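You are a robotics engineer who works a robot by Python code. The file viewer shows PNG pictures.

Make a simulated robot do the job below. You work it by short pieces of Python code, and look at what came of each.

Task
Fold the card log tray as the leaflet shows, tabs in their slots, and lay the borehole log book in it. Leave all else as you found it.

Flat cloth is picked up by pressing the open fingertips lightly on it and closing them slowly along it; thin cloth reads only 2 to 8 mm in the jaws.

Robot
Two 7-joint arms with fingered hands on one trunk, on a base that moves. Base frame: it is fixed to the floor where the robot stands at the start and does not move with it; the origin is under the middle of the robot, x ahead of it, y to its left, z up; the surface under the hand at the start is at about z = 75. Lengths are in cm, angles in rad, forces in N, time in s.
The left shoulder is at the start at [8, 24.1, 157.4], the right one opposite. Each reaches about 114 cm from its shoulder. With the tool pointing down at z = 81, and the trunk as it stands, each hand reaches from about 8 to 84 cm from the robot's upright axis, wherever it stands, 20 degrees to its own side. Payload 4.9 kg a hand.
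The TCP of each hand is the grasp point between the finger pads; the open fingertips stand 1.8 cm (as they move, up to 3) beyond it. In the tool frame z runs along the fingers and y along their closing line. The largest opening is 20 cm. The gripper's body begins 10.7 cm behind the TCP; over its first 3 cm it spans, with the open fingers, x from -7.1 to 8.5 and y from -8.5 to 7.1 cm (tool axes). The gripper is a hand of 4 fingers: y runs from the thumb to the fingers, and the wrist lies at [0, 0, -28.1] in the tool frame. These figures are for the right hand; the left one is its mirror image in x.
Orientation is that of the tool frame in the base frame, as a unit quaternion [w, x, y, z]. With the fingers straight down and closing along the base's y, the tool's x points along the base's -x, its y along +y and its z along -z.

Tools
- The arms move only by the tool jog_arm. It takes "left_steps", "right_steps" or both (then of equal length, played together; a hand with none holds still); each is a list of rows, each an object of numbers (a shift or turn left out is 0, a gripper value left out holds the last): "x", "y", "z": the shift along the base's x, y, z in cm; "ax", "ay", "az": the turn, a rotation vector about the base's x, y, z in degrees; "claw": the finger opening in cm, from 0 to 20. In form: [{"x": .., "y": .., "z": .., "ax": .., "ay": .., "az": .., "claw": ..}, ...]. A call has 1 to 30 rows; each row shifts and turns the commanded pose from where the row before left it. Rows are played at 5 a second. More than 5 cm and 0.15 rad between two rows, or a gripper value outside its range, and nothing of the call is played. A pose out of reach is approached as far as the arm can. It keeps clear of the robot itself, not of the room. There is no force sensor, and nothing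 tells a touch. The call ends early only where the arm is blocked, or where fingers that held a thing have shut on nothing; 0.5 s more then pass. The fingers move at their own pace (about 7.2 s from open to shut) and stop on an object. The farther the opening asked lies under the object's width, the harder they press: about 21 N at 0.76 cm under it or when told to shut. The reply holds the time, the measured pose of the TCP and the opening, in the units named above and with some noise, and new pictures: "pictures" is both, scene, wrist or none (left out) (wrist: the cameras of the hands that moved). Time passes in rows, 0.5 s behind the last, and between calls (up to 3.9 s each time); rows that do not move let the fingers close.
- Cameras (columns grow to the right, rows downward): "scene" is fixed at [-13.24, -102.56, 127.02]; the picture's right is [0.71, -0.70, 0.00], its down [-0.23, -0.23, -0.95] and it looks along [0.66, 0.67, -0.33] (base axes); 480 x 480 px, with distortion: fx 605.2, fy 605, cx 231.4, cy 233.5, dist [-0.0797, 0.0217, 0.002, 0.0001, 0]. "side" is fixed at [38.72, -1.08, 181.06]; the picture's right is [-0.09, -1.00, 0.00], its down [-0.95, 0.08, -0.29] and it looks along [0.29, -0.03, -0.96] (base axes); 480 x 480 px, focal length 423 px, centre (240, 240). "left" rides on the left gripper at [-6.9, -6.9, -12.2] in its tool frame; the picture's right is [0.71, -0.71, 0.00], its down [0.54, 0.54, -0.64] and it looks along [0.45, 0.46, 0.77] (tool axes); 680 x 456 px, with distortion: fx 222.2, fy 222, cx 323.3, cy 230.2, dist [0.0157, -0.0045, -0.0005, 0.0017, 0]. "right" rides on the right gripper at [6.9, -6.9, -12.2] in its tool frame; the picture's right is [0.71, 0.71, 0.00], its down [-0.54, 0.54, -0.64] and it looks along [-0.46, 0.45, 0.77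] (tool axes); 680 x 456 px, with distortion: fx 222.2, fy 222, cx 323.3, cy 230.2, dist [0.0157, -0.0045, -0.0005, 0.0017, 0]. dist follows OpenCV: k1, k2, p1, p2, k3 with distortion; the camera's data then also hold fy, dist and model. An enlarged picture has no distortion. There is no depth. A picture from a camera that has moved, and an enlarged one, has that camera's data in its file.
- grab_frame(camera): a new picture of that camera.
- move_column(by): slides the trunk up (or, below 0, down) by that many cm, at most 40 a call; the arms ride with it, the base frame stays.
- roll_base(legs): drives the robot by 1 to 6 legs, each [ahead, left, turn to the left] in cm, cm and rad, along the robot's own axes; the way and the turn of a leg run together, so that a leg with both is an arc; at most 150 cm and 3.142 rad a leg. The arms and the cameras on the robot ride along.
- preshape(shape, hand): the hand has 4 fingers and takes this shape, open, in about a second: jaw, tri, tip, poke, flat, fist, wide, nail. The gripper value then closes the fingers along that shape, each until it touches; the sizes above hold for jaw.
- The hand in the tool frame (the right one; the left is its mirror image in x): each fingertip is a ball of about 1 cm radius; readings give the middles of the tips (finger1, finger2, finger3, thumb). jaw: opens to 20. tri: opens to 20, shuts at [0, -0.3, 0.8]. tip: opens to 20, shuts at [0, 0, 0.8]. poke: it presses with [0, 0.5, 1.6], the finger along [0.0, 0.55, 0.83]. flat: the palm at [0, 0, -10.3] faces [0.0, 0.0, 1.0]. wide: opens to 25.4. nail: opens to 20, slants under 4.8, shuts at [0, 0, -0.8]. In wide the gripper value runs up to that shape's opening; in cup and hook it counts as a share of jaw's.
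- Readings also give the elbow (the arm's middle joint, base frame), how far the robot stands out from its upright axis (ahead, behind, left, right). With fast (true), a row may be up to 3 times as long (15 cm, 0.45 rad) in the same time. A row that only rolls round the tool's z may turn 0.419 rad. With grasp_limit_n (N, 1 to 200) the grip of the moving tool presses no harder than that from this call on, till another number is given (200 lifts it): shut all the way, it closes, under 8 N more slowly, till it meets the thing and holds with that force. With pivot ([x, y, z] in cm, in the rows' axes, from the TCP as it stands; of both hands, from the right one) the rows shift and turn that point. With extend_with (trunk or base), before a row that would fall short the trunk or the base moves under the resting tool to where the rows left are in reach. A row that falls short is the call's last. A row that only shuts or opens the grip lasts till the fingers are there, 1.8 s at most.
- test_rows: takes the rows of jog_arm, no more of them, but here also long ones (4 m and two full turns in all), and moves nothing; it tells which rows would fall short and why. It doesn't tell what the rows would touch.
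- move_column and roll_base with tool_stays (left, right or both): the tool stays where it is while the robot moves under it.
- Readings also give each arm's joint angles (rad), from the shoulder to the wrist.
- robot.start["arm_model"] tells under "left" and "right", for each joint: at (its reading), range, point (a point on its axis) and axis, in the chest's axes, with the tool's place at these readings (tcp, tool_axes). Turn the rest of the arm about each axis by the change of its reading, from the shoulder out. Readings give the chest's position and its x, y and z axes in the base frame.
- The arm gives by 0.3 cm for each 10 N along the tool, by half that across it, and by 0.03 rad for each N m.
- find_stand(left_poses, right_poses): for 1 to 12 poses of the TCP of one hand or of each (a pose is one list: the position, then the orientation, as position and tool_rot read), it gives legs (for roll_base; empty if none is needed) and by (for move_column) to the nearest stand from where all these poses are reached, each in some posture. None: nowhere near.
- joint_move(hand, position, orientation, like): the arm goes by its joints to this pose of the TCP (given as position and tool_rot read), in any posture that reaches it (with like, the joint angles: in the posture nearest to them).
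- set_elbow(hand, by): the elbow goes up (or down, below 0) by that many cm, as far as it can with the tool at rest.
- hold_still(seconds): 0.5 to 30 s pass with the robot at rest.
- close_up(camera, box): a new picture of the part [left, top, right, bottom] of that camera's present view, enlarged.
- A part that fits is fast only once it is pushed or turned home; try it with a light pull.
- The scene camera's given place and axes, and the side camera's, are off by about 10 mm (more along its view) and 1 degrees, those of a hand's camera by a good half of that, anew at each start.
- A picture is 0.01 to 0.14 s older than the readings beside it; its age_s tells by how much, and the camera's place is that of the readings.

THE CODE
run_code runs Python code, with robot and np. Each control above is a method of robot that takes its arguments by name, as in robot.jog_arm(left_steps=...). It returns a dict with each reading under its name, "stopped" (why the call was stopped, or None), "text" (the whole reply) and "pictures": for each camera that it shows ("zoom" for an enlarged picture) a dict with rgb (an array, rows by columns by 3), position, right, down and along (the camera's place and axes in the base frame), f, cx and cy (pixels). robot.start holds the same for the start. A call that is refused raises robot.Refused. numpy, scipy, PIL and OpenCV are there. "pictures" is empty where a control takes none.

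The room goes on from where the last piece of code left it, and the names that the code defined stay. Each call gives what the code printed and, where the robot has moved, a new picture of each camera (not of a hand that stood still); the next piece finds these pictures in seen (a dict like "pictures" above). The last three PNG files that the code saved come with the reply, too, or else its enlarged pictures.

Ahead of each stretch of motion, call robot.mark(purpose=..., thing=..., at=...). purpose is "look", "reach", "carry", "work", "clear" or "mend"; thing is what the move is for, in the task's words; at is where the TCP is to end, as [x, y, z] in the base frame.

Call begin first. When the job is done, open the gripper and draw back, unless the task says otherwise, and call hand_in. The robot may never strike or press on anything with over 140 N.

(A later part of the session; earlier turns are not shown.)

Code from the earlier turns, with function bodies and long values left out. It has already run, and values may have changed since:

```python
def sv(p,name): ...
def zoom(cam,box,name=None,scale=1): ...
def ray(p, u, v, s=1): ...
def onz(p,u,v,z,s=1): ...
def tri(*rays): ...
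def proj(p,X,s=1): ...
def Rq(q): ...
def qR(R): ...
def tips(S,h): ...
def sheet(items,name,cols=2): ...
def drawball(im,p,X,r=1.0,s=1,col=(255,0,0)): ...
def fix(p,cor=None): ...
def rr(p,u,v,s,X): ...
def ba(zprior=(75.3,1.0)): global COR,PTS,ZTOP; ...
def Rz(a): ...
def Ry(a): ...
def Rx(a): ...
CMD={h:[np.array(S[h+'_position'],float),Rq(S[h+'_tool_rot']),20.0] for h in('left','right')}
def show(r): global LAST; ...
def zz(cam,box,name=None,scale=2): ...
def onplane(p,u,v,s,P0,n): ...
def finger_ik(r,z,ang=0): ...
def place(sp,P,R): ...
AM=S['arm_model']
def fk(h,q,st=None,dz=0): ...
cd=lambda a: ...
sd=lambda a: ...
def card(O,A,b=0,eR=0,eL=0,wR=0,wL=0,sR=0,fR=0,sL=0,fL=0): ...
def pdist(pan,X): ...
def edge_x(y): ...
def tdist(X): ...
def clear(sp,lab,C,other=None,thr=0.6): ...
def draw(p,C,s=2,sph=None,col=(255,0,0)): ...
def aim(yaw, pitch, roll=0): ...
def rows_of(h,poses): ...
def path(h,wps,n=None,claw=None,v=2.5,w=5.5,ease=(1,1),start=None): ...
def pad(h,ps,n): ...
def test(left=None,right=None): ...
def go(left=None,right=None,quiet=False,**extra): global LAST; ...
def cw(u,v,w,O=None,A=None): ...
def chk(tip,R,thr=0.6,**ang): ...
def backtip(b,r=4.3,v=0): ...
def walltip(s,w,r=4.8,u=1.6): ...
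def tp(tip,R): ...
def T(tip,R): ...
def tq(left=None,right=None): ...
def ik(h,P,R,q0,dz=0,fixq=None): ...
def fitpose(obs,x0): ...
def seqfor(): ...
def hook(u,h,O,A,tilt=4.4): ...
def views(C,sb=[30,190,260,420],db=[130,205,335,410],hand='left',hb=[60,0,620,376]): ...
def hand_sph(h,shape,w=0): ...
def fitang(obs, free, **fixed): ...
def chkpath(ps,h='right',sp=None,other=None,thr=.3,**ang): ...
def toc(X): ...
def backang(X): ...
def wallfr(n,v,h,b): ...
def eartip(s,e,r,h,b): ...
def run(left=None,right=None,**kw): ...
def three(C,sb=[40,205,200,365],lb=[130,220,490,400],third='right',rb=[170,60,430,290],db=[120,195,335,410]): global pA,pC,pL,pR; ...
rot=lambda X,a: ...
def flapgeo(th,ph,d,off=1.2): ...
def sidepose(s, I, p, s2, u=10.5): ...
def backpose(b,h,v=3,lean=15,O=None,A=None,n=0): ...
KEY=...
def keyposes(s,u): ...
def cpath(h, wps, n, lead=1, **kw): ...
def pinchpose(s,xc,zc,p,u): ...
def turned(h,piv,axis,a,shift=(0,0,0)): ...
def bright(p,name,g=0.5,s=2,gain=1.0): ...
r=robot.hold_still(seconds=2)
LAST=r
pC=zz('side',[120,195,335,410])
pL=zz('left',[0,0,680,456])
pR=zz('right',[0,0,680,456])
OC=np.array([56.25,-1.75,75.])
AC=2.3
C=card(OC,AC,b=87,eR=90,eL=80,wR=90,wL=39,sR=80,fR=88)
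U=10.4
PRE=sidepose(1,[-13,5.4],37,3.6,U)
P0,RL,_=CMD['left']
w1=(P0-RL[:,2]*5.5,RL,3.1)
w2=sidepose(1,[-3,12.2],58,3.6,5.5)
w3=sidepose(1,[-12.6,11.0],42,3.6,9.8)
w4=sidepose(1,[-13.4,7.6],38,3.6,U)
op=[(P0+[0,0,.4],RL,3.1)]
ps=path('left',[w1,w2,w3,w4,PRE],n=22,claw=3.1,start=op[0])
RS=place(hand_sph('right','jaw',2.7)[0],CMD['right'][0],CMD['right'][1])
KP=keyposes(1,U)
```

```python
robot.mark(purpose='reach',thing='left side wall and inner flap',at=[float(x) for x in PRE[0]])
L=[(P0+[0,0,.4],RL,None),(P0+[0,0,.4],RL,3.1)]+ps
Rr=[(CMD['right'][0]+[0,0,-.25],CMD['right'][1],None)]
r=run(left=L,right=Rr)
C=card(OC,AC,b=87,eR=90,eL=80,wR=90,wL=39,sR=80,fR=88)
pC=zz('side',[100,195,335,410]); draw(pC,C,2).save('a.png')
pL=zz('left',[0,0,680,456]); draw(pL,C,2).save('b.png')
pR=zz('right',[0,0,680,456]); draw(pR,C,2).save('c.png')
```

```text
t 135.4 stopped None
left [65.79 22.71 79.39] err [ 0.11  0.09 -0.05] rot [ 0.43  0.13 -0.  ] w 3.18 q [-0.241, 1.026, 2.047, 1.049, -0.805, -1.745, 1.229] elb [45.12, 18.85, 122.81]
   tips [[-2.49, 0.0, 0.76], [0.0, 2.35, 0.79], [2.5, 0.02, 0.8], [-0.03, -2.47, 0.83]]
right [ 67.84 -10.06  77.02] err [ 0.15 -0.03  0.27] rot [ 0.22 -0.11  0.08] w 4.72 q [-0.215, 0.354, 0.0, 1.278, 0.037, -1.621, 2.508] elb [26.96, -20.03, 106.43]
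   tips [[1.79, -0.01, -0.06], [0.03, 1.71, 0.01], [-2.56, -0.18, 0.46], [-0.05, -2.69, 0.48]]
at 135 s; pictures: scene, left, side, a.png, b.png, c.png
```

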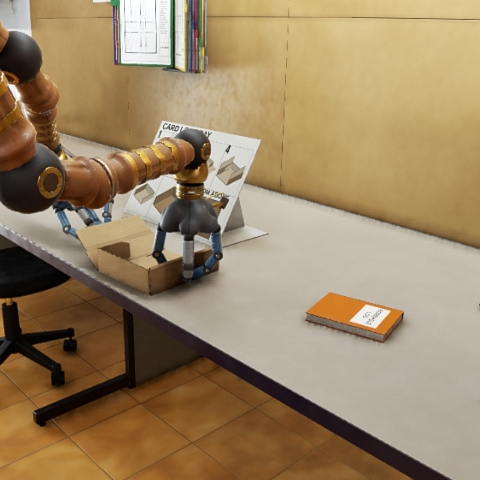

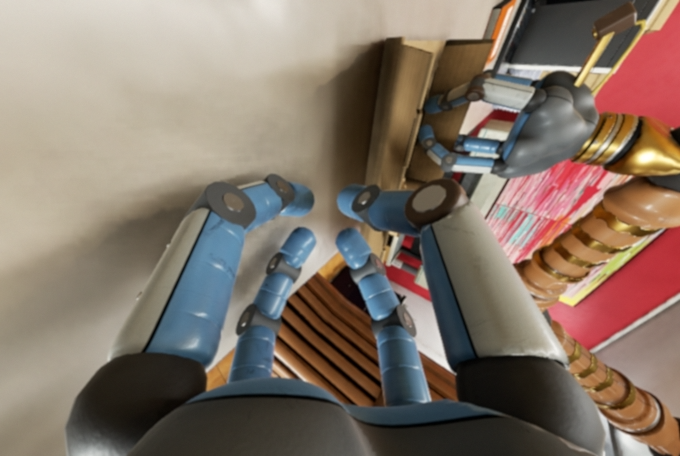

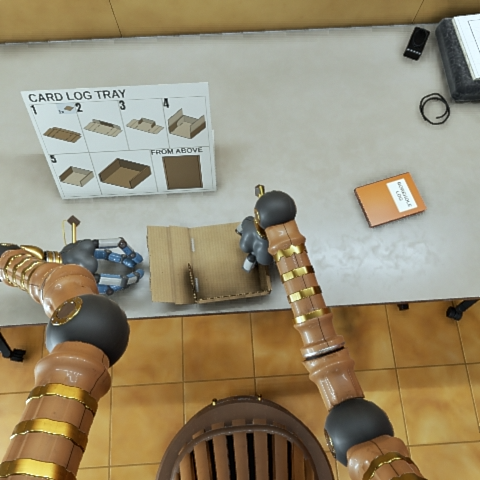

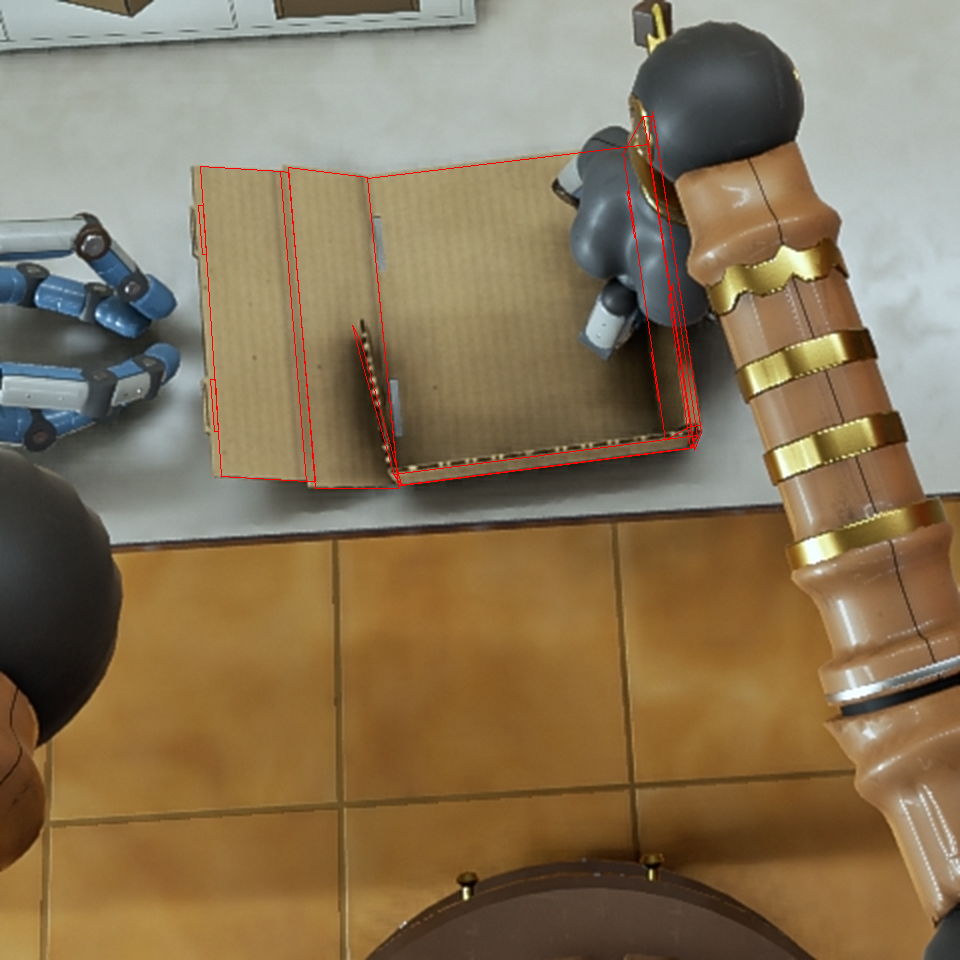

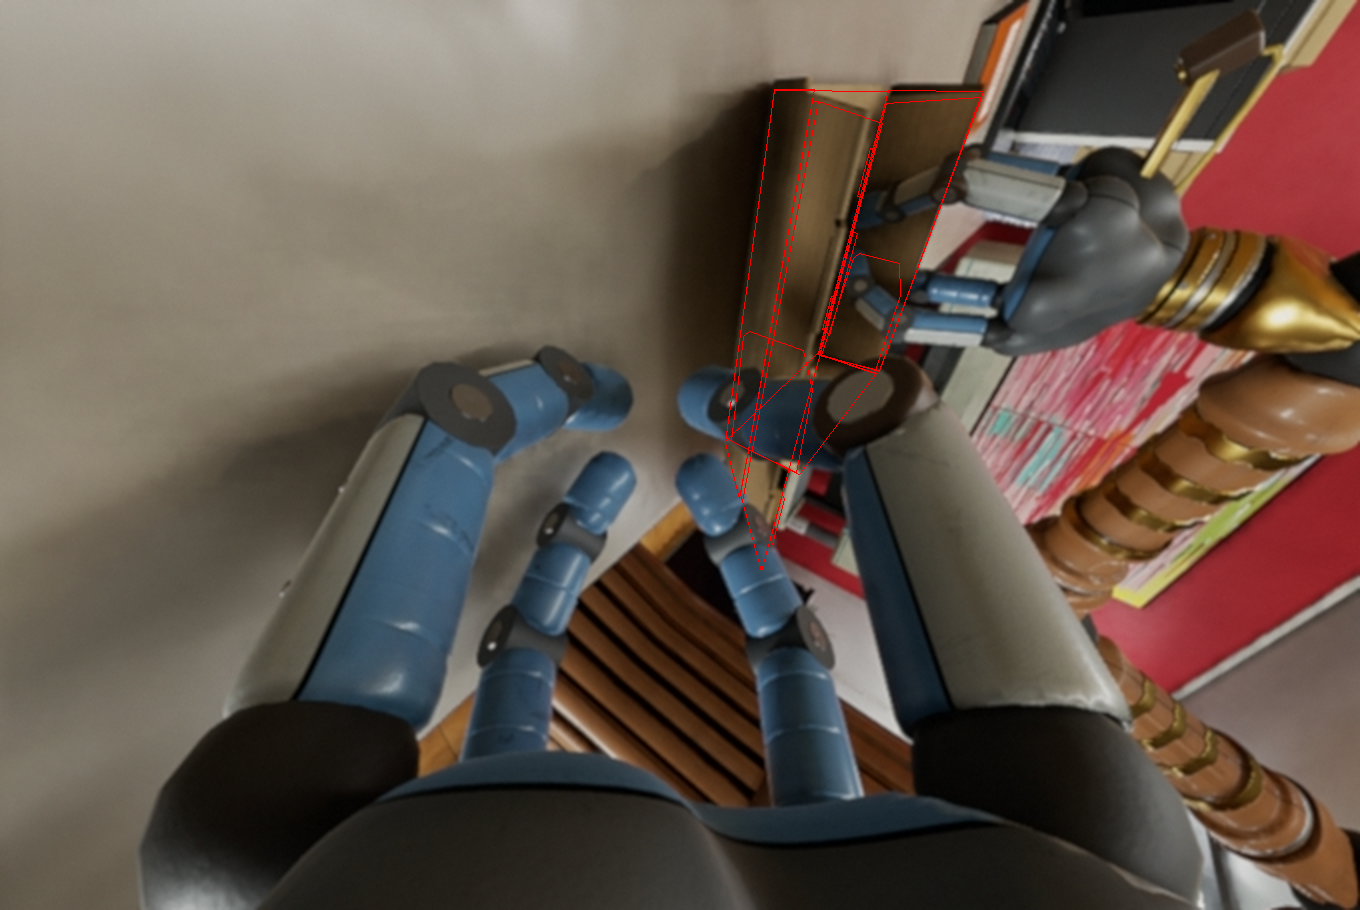

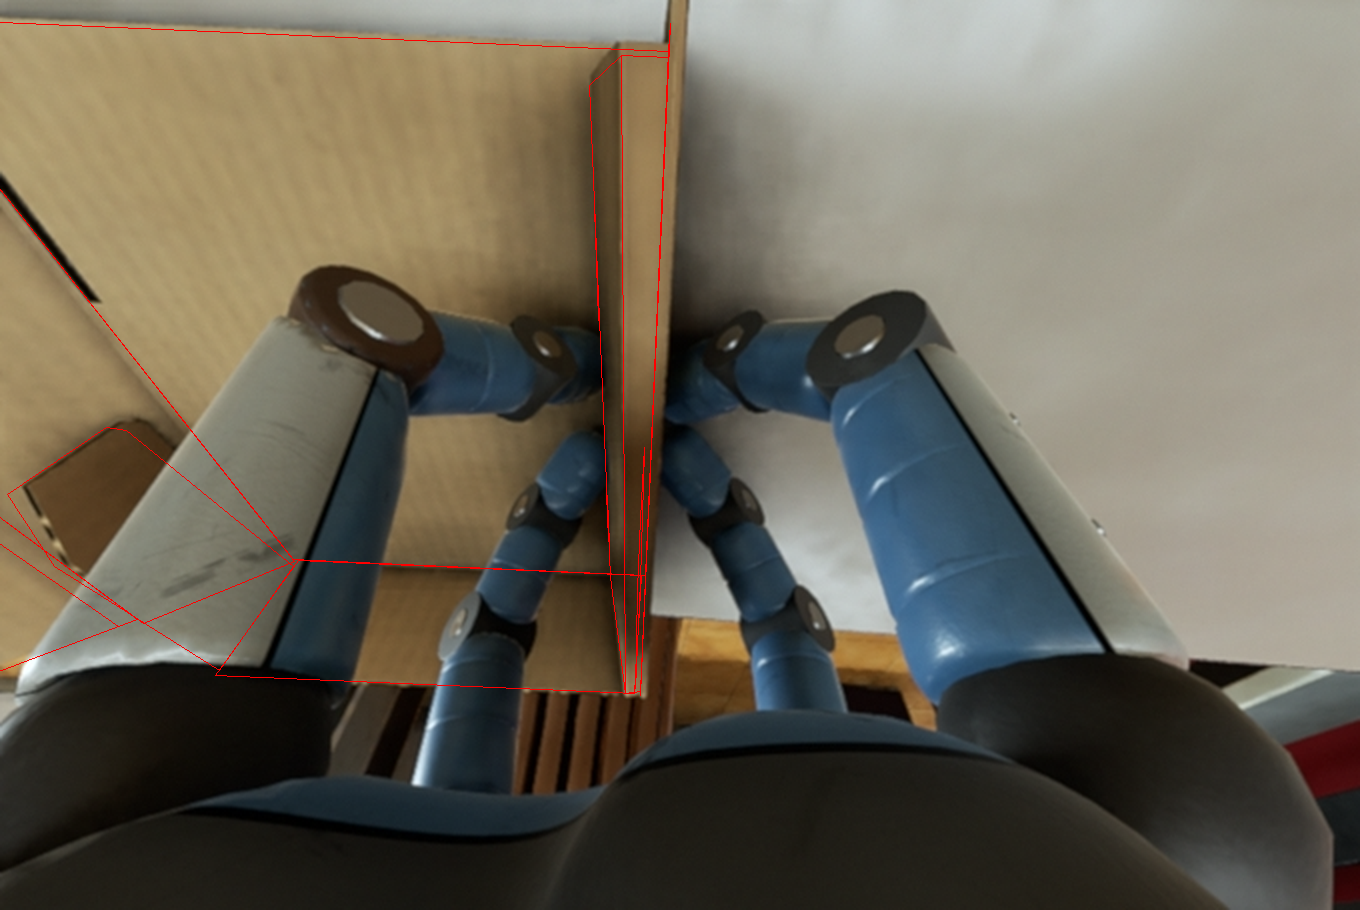

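```python
OC=np.array([56.35,-1.72,75.]); AC=2.3
KP=keyposes(1,U)
ps=cpath('left',KP[:5],16,ease=(1,1))
robot.mark(purpose='work',thing='left side wall up, inner flap over the ear',at=[float(x) for x in KP[4][0]])
r=run(left=ps)
C=card(OC,AC,b=88,eR=90,eL=86,wR=90,wL=80,sR=80,fR=88,sL=37,fL=38)
pC=zz('side',[120,195,300,330]); draw(pC,C,2).save('a.png')
pL=zz('left',[120,0,560,330]); draw(pL,C,2).save('b.png')
pA=zz('scene',[50,180,200,330]); draw(pA,C,2).save('c.png')
```

```text
t 139.0 stopped None
left [66.34  8.62 82.85] err [-0.    0.04  0.26] rot [0.01 0.01 0.09] w 6.15 q [-0.599, 1.164, 2.15, 1.326, -0.785, -1.63, 1.3] elb [43.17, 4.23, 127.88]
   tips [[-4.0, -0.06, 0.84], [0.03, 4.01, 0.79], [4.09, 0.23, 0.7], [0.04, -4.04, 0.82]]
right [ 67.85 -10.11  77.01] err [ 0.16 -0.08  0.26] rot [ 0.22 -0.11  0.08] w 4.76 q [-0.213, 0.354, 0.0, 1.276, 0.037, -1.62, 2.506] elb [26.83, -20.1, 107.07]
   tips [[1.86, -0.09, 0.03], [0.03, 1.71, 0.01], [-2.56, -0.18, 0.46], [-0.05, -2.69, 0.48]]
at 139 s; pictures: scene, left, side, a.png, b.png, c.png
```

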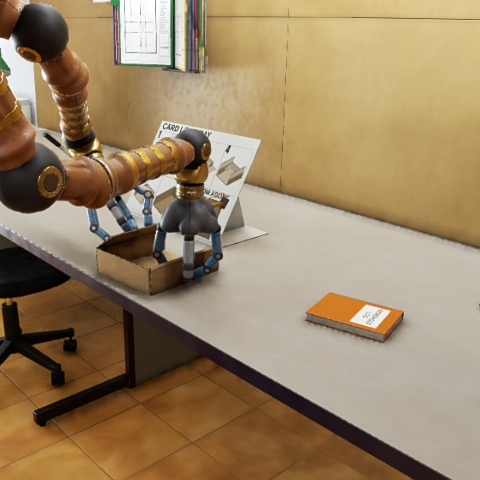

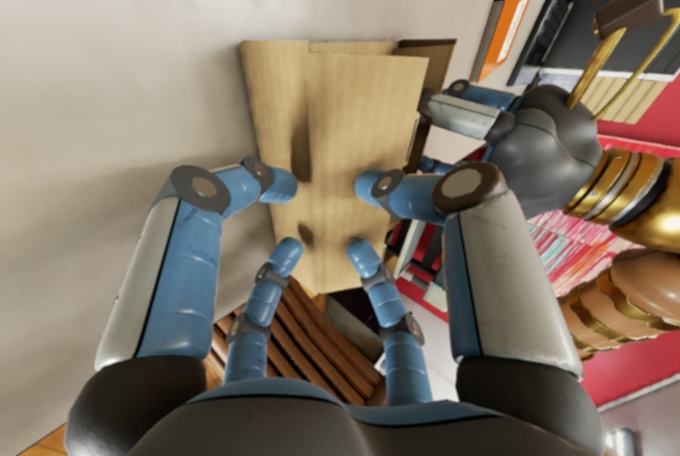

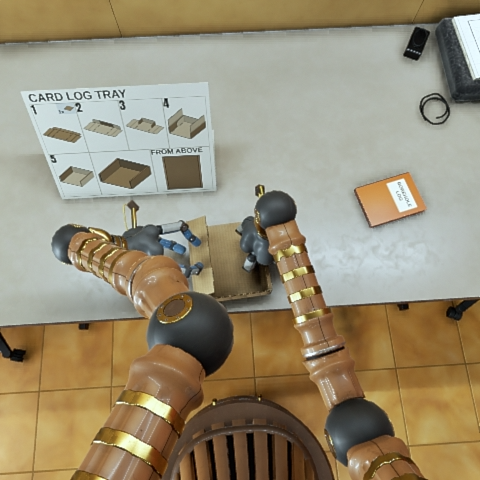

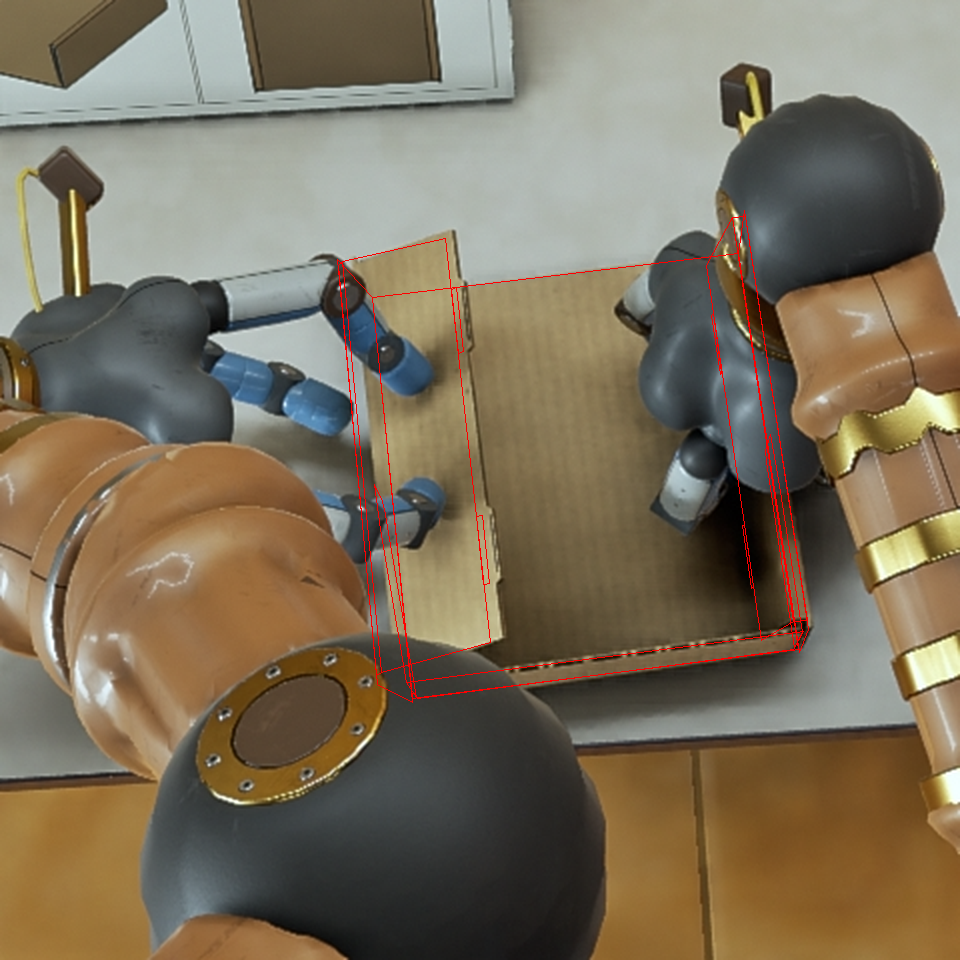

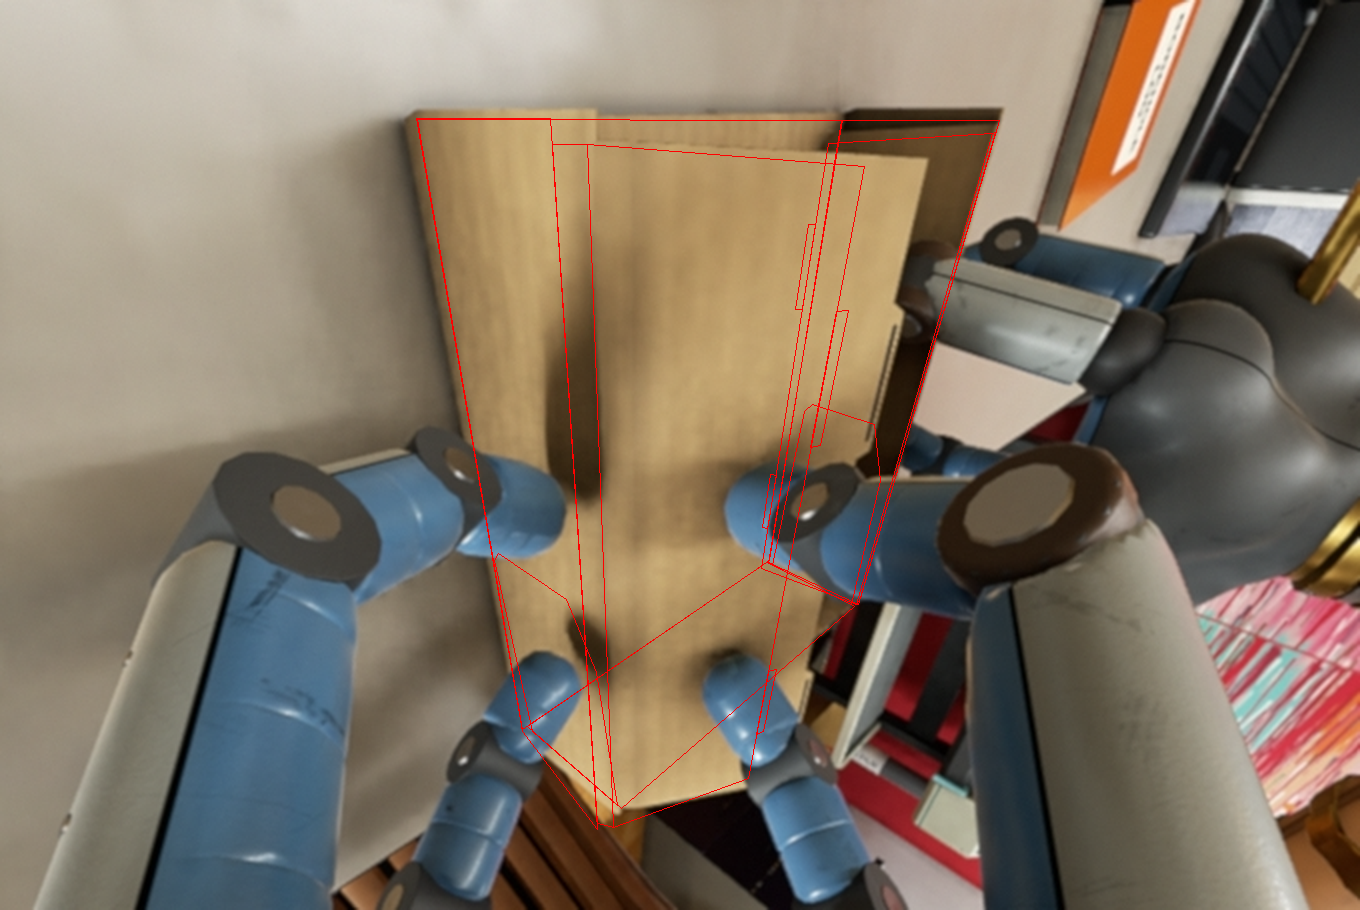

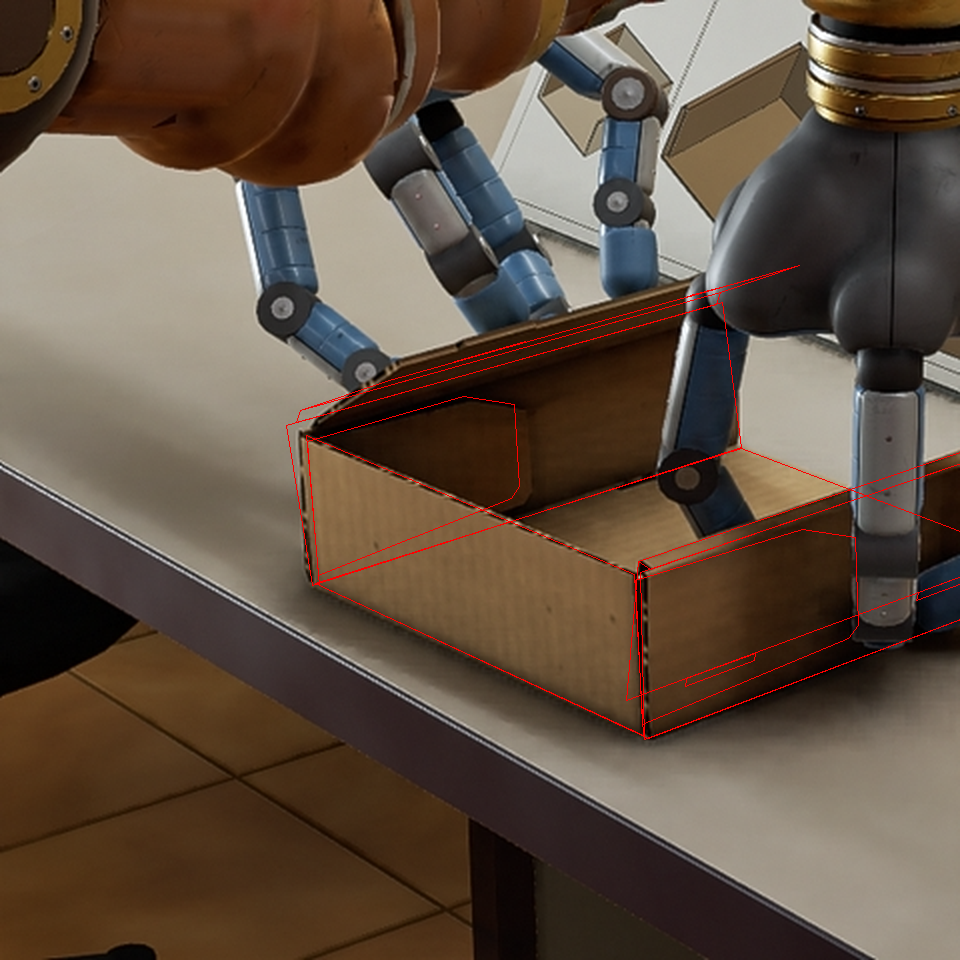

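```python
KEY2=[(88,95,3.5,60,5.9),(90,115,3.6,68,5.9),(90,135,3.8,75,5.45),(90,152,4.0,81,4.7),(90,166,4.2,86,3.85)]
for K in (KEY[5:],KEY2):
  for th,ph,d,p,s2 in K:
    I=flapgeo(th,ph,d); print(ph,I,I-s2*np.array([sd(p),cd(p)]),round(s2*2**.5-2,2))
KP2=[sidepose(1,flapgeo(th,ph,d),p,s2,U) for th,ph,d,p,s2 in KEY2]
RS=place(hand_sph('right','jaw',2.7)[0],CMD['right'][0],CMD['right'][1])
for p,k in zip(KP2,KEY2):
    C=card(OC,AC,b=88,eR=90,eL=90,wR=90,wL=90,sR=80,fR=88,sL=k[1]/2,fL=k[1]/2)
    sp,lab=hand_sph('left','jaw',p[2]); print(toc(p[0]),clear(place(sp,p[0],p[1]),lab,C,RS,0.5))
print(tq(left=KP2)['text'])
```

```text
95 [3.8  7.52] [-1.31  4.57] 6.34
115 [4.21 6.02] [-1.17  3.84] 6.2
135 [3.91 4.68] [-1.14  3.24] 5.42
152 [3.31 3.7 ] [-1.14  2.75] 4.43
166 [2.62 3.09] [-1.12  2.43] 3.37
180 [1.83 2.67] [-1.09  2.26] 2.17
95 [3.8  7.52] [-1.31  4.57] 6.34
115 [4.3  5.97] [-1.17  3.76] 6.34
135 [4.12 4.47] [-1.15  3.06] 5.71
152 [3.55 3.25] [-1.09  2.52] 4.65
166 [2.81 2.36] [-1.03  2.09] 3.44
[10.4   8.4   6.74] ['earL/tip1:0.41', 'wallL/tip0:0.16', 'wallL/tip1:0.16', 'flapL/tip2:0.16', 'flapL/tip3:0.16']
[10.4   7.98  5.61] ['earL/tip1:0.27', 'wallL/tip0:0.02', 'wallL/tip1:0.02', 'flapL/tip2:0.05', 'flapL/tip3:0.05']
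[10.4   7.97  4.54] ['earL/tip1:0.25', 'wallL/tip0:-0.00', 'wallL/tip1:-0.00', 'flapL/tip2:0.05', 'flapL/tip3:0.05']
[10.4   8.15  3.68] ['earL/tip1:0.19', 'wallL/f0.2:0.41', 'wallL/f1.2:0.41', 'wallL/tip0:-0.06', 'wallL/tip1:-0.06', 'flapL/tip2:0.05', 'flapL/tip3:0.05']
[10.4   8.42  3.03] ['earL/tip1:0.13', 'wallL/f0.2:0.31', 'wallL/f1.2:0.31', 'wallL/tip0:-0.12', 'wallL/tip1:-0.12', 'flapL/f3.2:0.43', 'flapL/tip2:0.05', 'flapL/tip3:0.05']
every row is in reach
left fingertips at the last pose, as now bent (base frame): [[69.1, 10.0, 77.0], [63.5, 9.7, 77.0], [63.6, 4.2, 77.4], [69.5, 4.3, 77.4]]
at 139 s; pictures: scene, side
```

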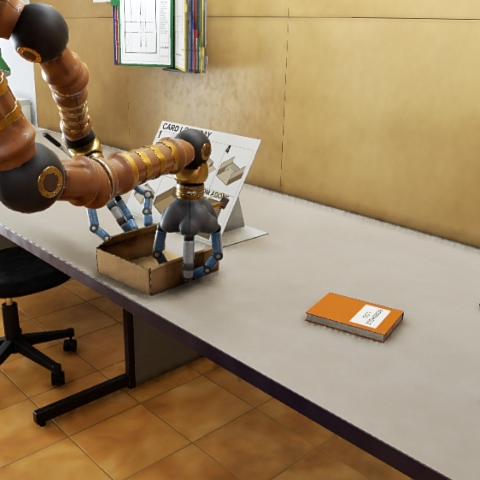

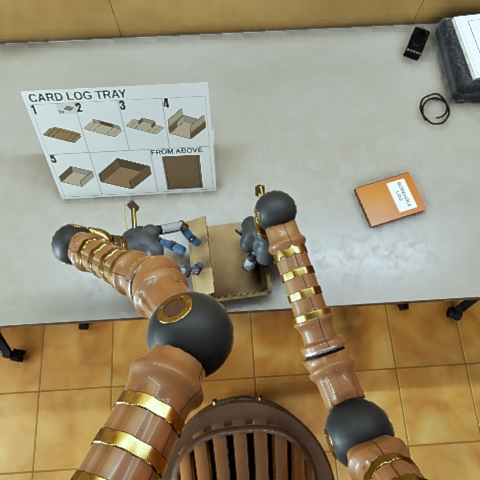

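```python
K180=sidepose(1,flapgeo(90,178,4.2),88,3.05,U)
ps=cpath('left',KP2+[K180],19)
robot.mark(purpose='work',thing='left inner flap over the ear, tabs toward the slots',at=[float(x) for x in K180[0]])
r=run(left=ps)
print([toc(t) for t in tips(LAST,'left')])
C=card(OC,AC,b=88,eR=90,eL=90,wR=90,wL=90,sR=90,fR=90,sL=90,fL=90)
pR=zz('right',[0,0,400,330]); draw(pR,C,2).save('a.png')
pL=zz('left',[250,0,680,330]); draw(pL,C,2).save('b.png')
pA=zz('scene',[70,200,200,330]); draw(pA,None,2).save('c.png')
```

```text
t 143.4 stopped None
left [66.43  7.26 77.84] err [ 0.04 -0.26  0.17] rot [-0.05  0.19  0.13] w 5.59 q [-0.986, 1.11, 1.972, 1.328, -1.134, -1.124, 1.85] elb [32.95, -6.43, 126.04]
   tips [[-2.67, 0.05, 0.29], [0.01, 2.68, 0.34], [3.01, -0.28, 0.39], [0.0, -3.08, 0.46]]
right [ 67.86 -10.1   76.99] err [ 0.17 -0.07  0.24] rot [ 0.36 -0.04  0.08] w 4.77 q [-0.215, 0.356, 0.0, 1.276, 0.038, -1.62, 2.506] elb [26.83, -20.1, 107.07]
   tips [[1.86, -0.09, 0.03], [-0.02, 1.68, -0.1], [-2.58, -0.31, 0.41], [-0.05, -2.69, 0.48]]
[array([12.28, 10.48,  2.48]), array([ 8.52, 10.44,  2.44]), array([8.51, 6.22, 2.54]), array([12.61,  6.38,  2.45])]
at 143 s; pictures: scene, left, side, a.png, b.png, c.png
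```

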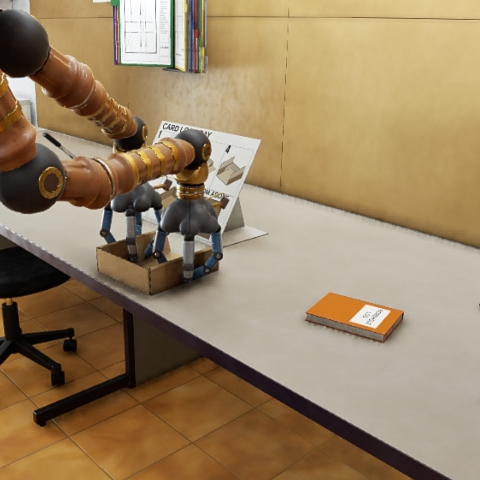

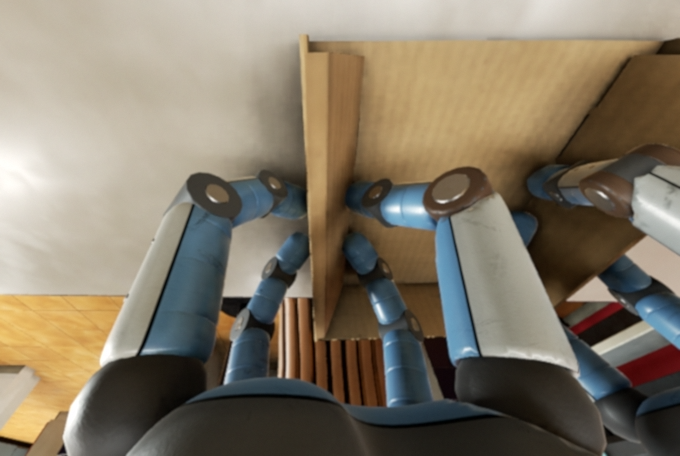

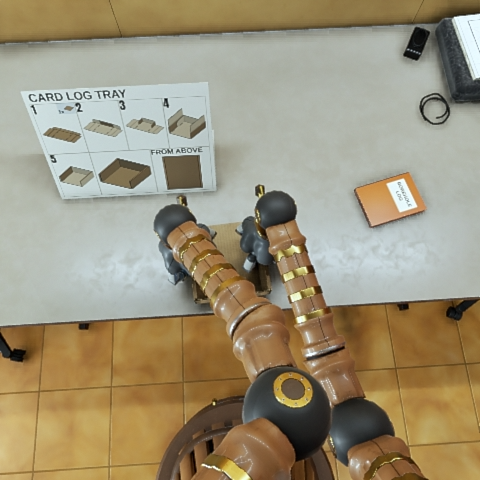

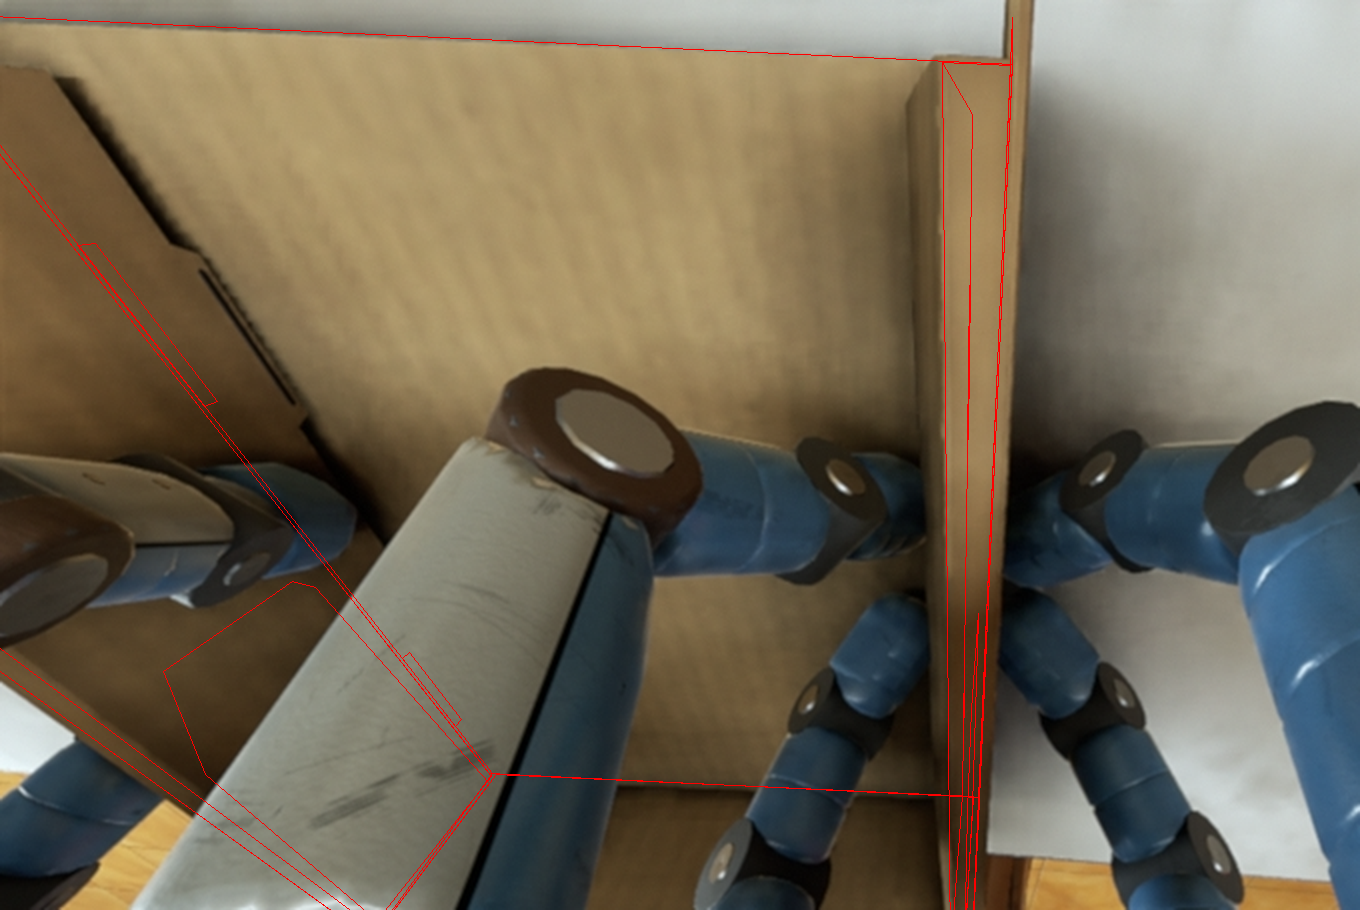

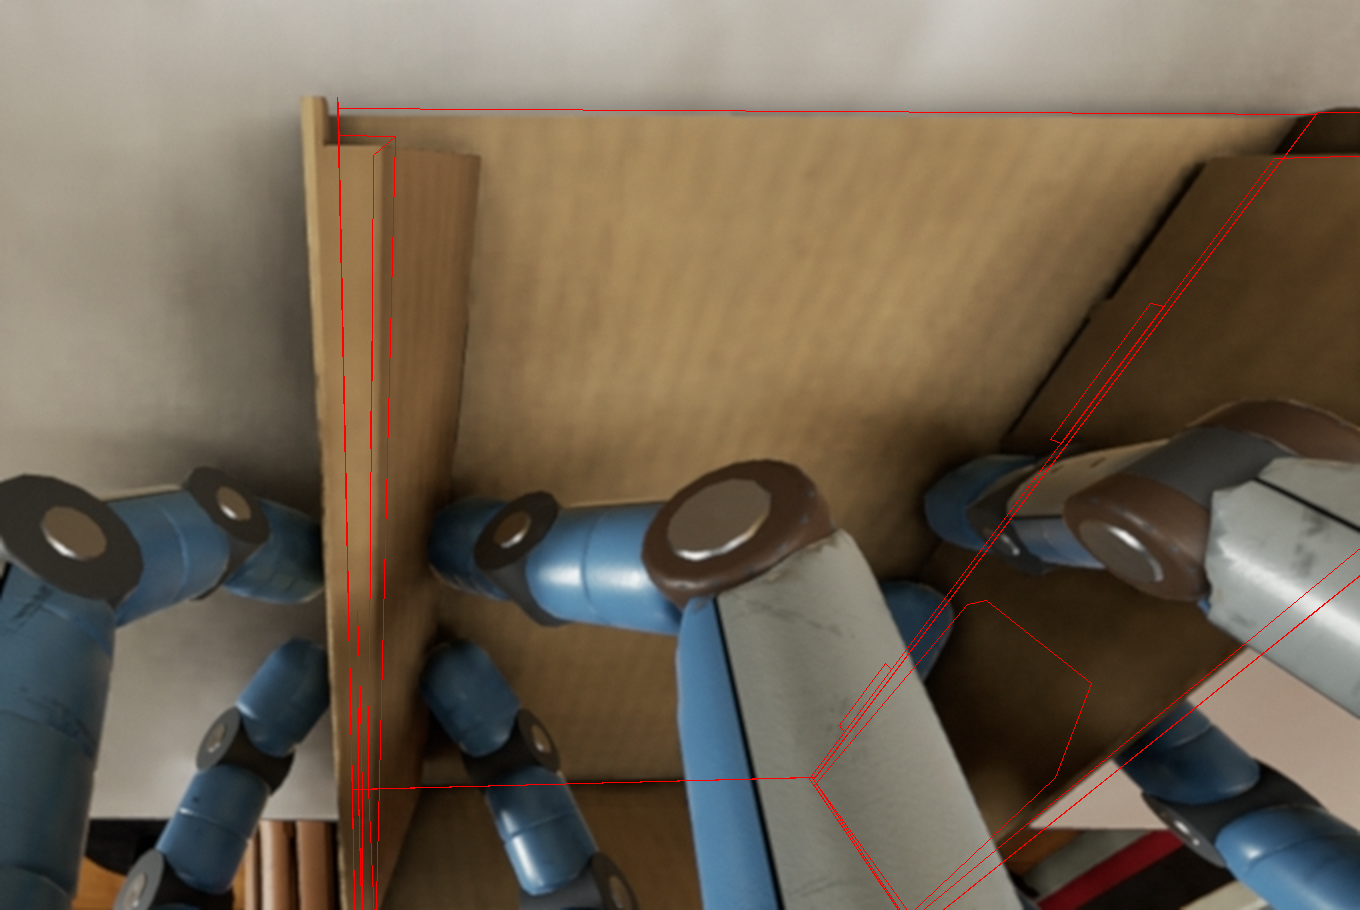

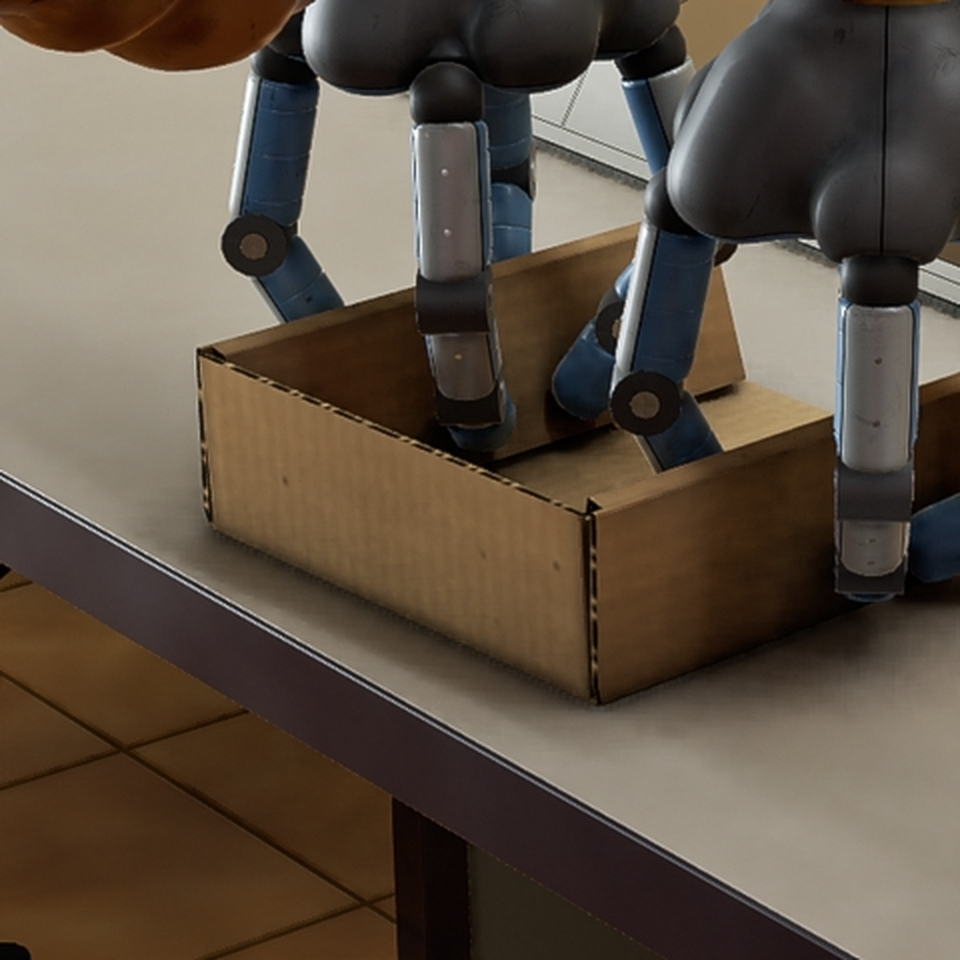

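```python
V=Rz(AC)[:,1]
PLt=CMD['left'][0]+V*1.5+[0,0,-.45]; PRt=CMD['right'][0]-V*1.1+[0,0,.3]
robot.mark(purpose='work',thing='both inner flaps, tabs into their slots',at=[float(x) for x in PLt])
r=run(left=path('left',[(PLt,None)],6,claw=0),right=path('right',[(PRt,None)],6))
def state():
    global pR,pL,pA
    for h in('left','right'): print(h,[toc(t) for t in tips(LAST,h)])
    C=card(OC,AC,b=88,eR=90,eL=90,wR=90,wL=90,sR=90,fR=90,sL=90,fL=90); C={k:v for k,v in C.items() if not k.startswith('ear')}
    pR=zz('right',[0,0,400,330]); draw(pR,C,2).save('a.png')
    pL=zz('left',[250,0,680,330]); draw(pL,C,2).save('b.png')
    pA=zz('scene',[70,200,230,330]); draw(pA,None,2).save('c.png')
state()
```

```text
t 145.1 stopped None
left [66.38  7.83 77.73] err [ 0.05 -1.19  0.51] rot [-1.09 -0.03 -0.38] w 5.06 q [-0.967, 1.115, 1.986, 1.332, -1.119, -1.122, 1.803] elb [33.56, -6.19, 126.29]
   tips [[-2.06, 0.15, 0.13], [-0.2, 2.03, 0.18], [2.77, -0.53, 0.36], [0.05, -2.94, 0.43]]
right [ 67.77 -10.65  77.08] err [0.03 0.48 0.03] rot [ 0.26 -0.01  0.55] w 4.18 q [-0.206, 0.353, 0.0, 1.281, 0.038, -1.623, 2.491] elb [27.03, -19.99, 106.83]
   tips [[1.01, -0.43, -0.39], [-0.33, 0.89, -0.47], [-2.48, -0.48, 0.41], [-0.01, -2.59, 0.65]]
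left [array([11.77, 10.68,  2.52]), array([ 9.12, 10.71,  2.47]), array([8.81, 6.8 , 2.5 ]), array([12.43,  6.99,  2.41])]
right [array([12.08, -9.77,  2.45]), array([10.2 , -9.82,  2.53]), array([ 9.57, -7.32,  1.75]), array([12.81, -7.46,  1.5 ])]
at 145 s; pictures: scene, right, left, side, a.png, b.png, c.png
```

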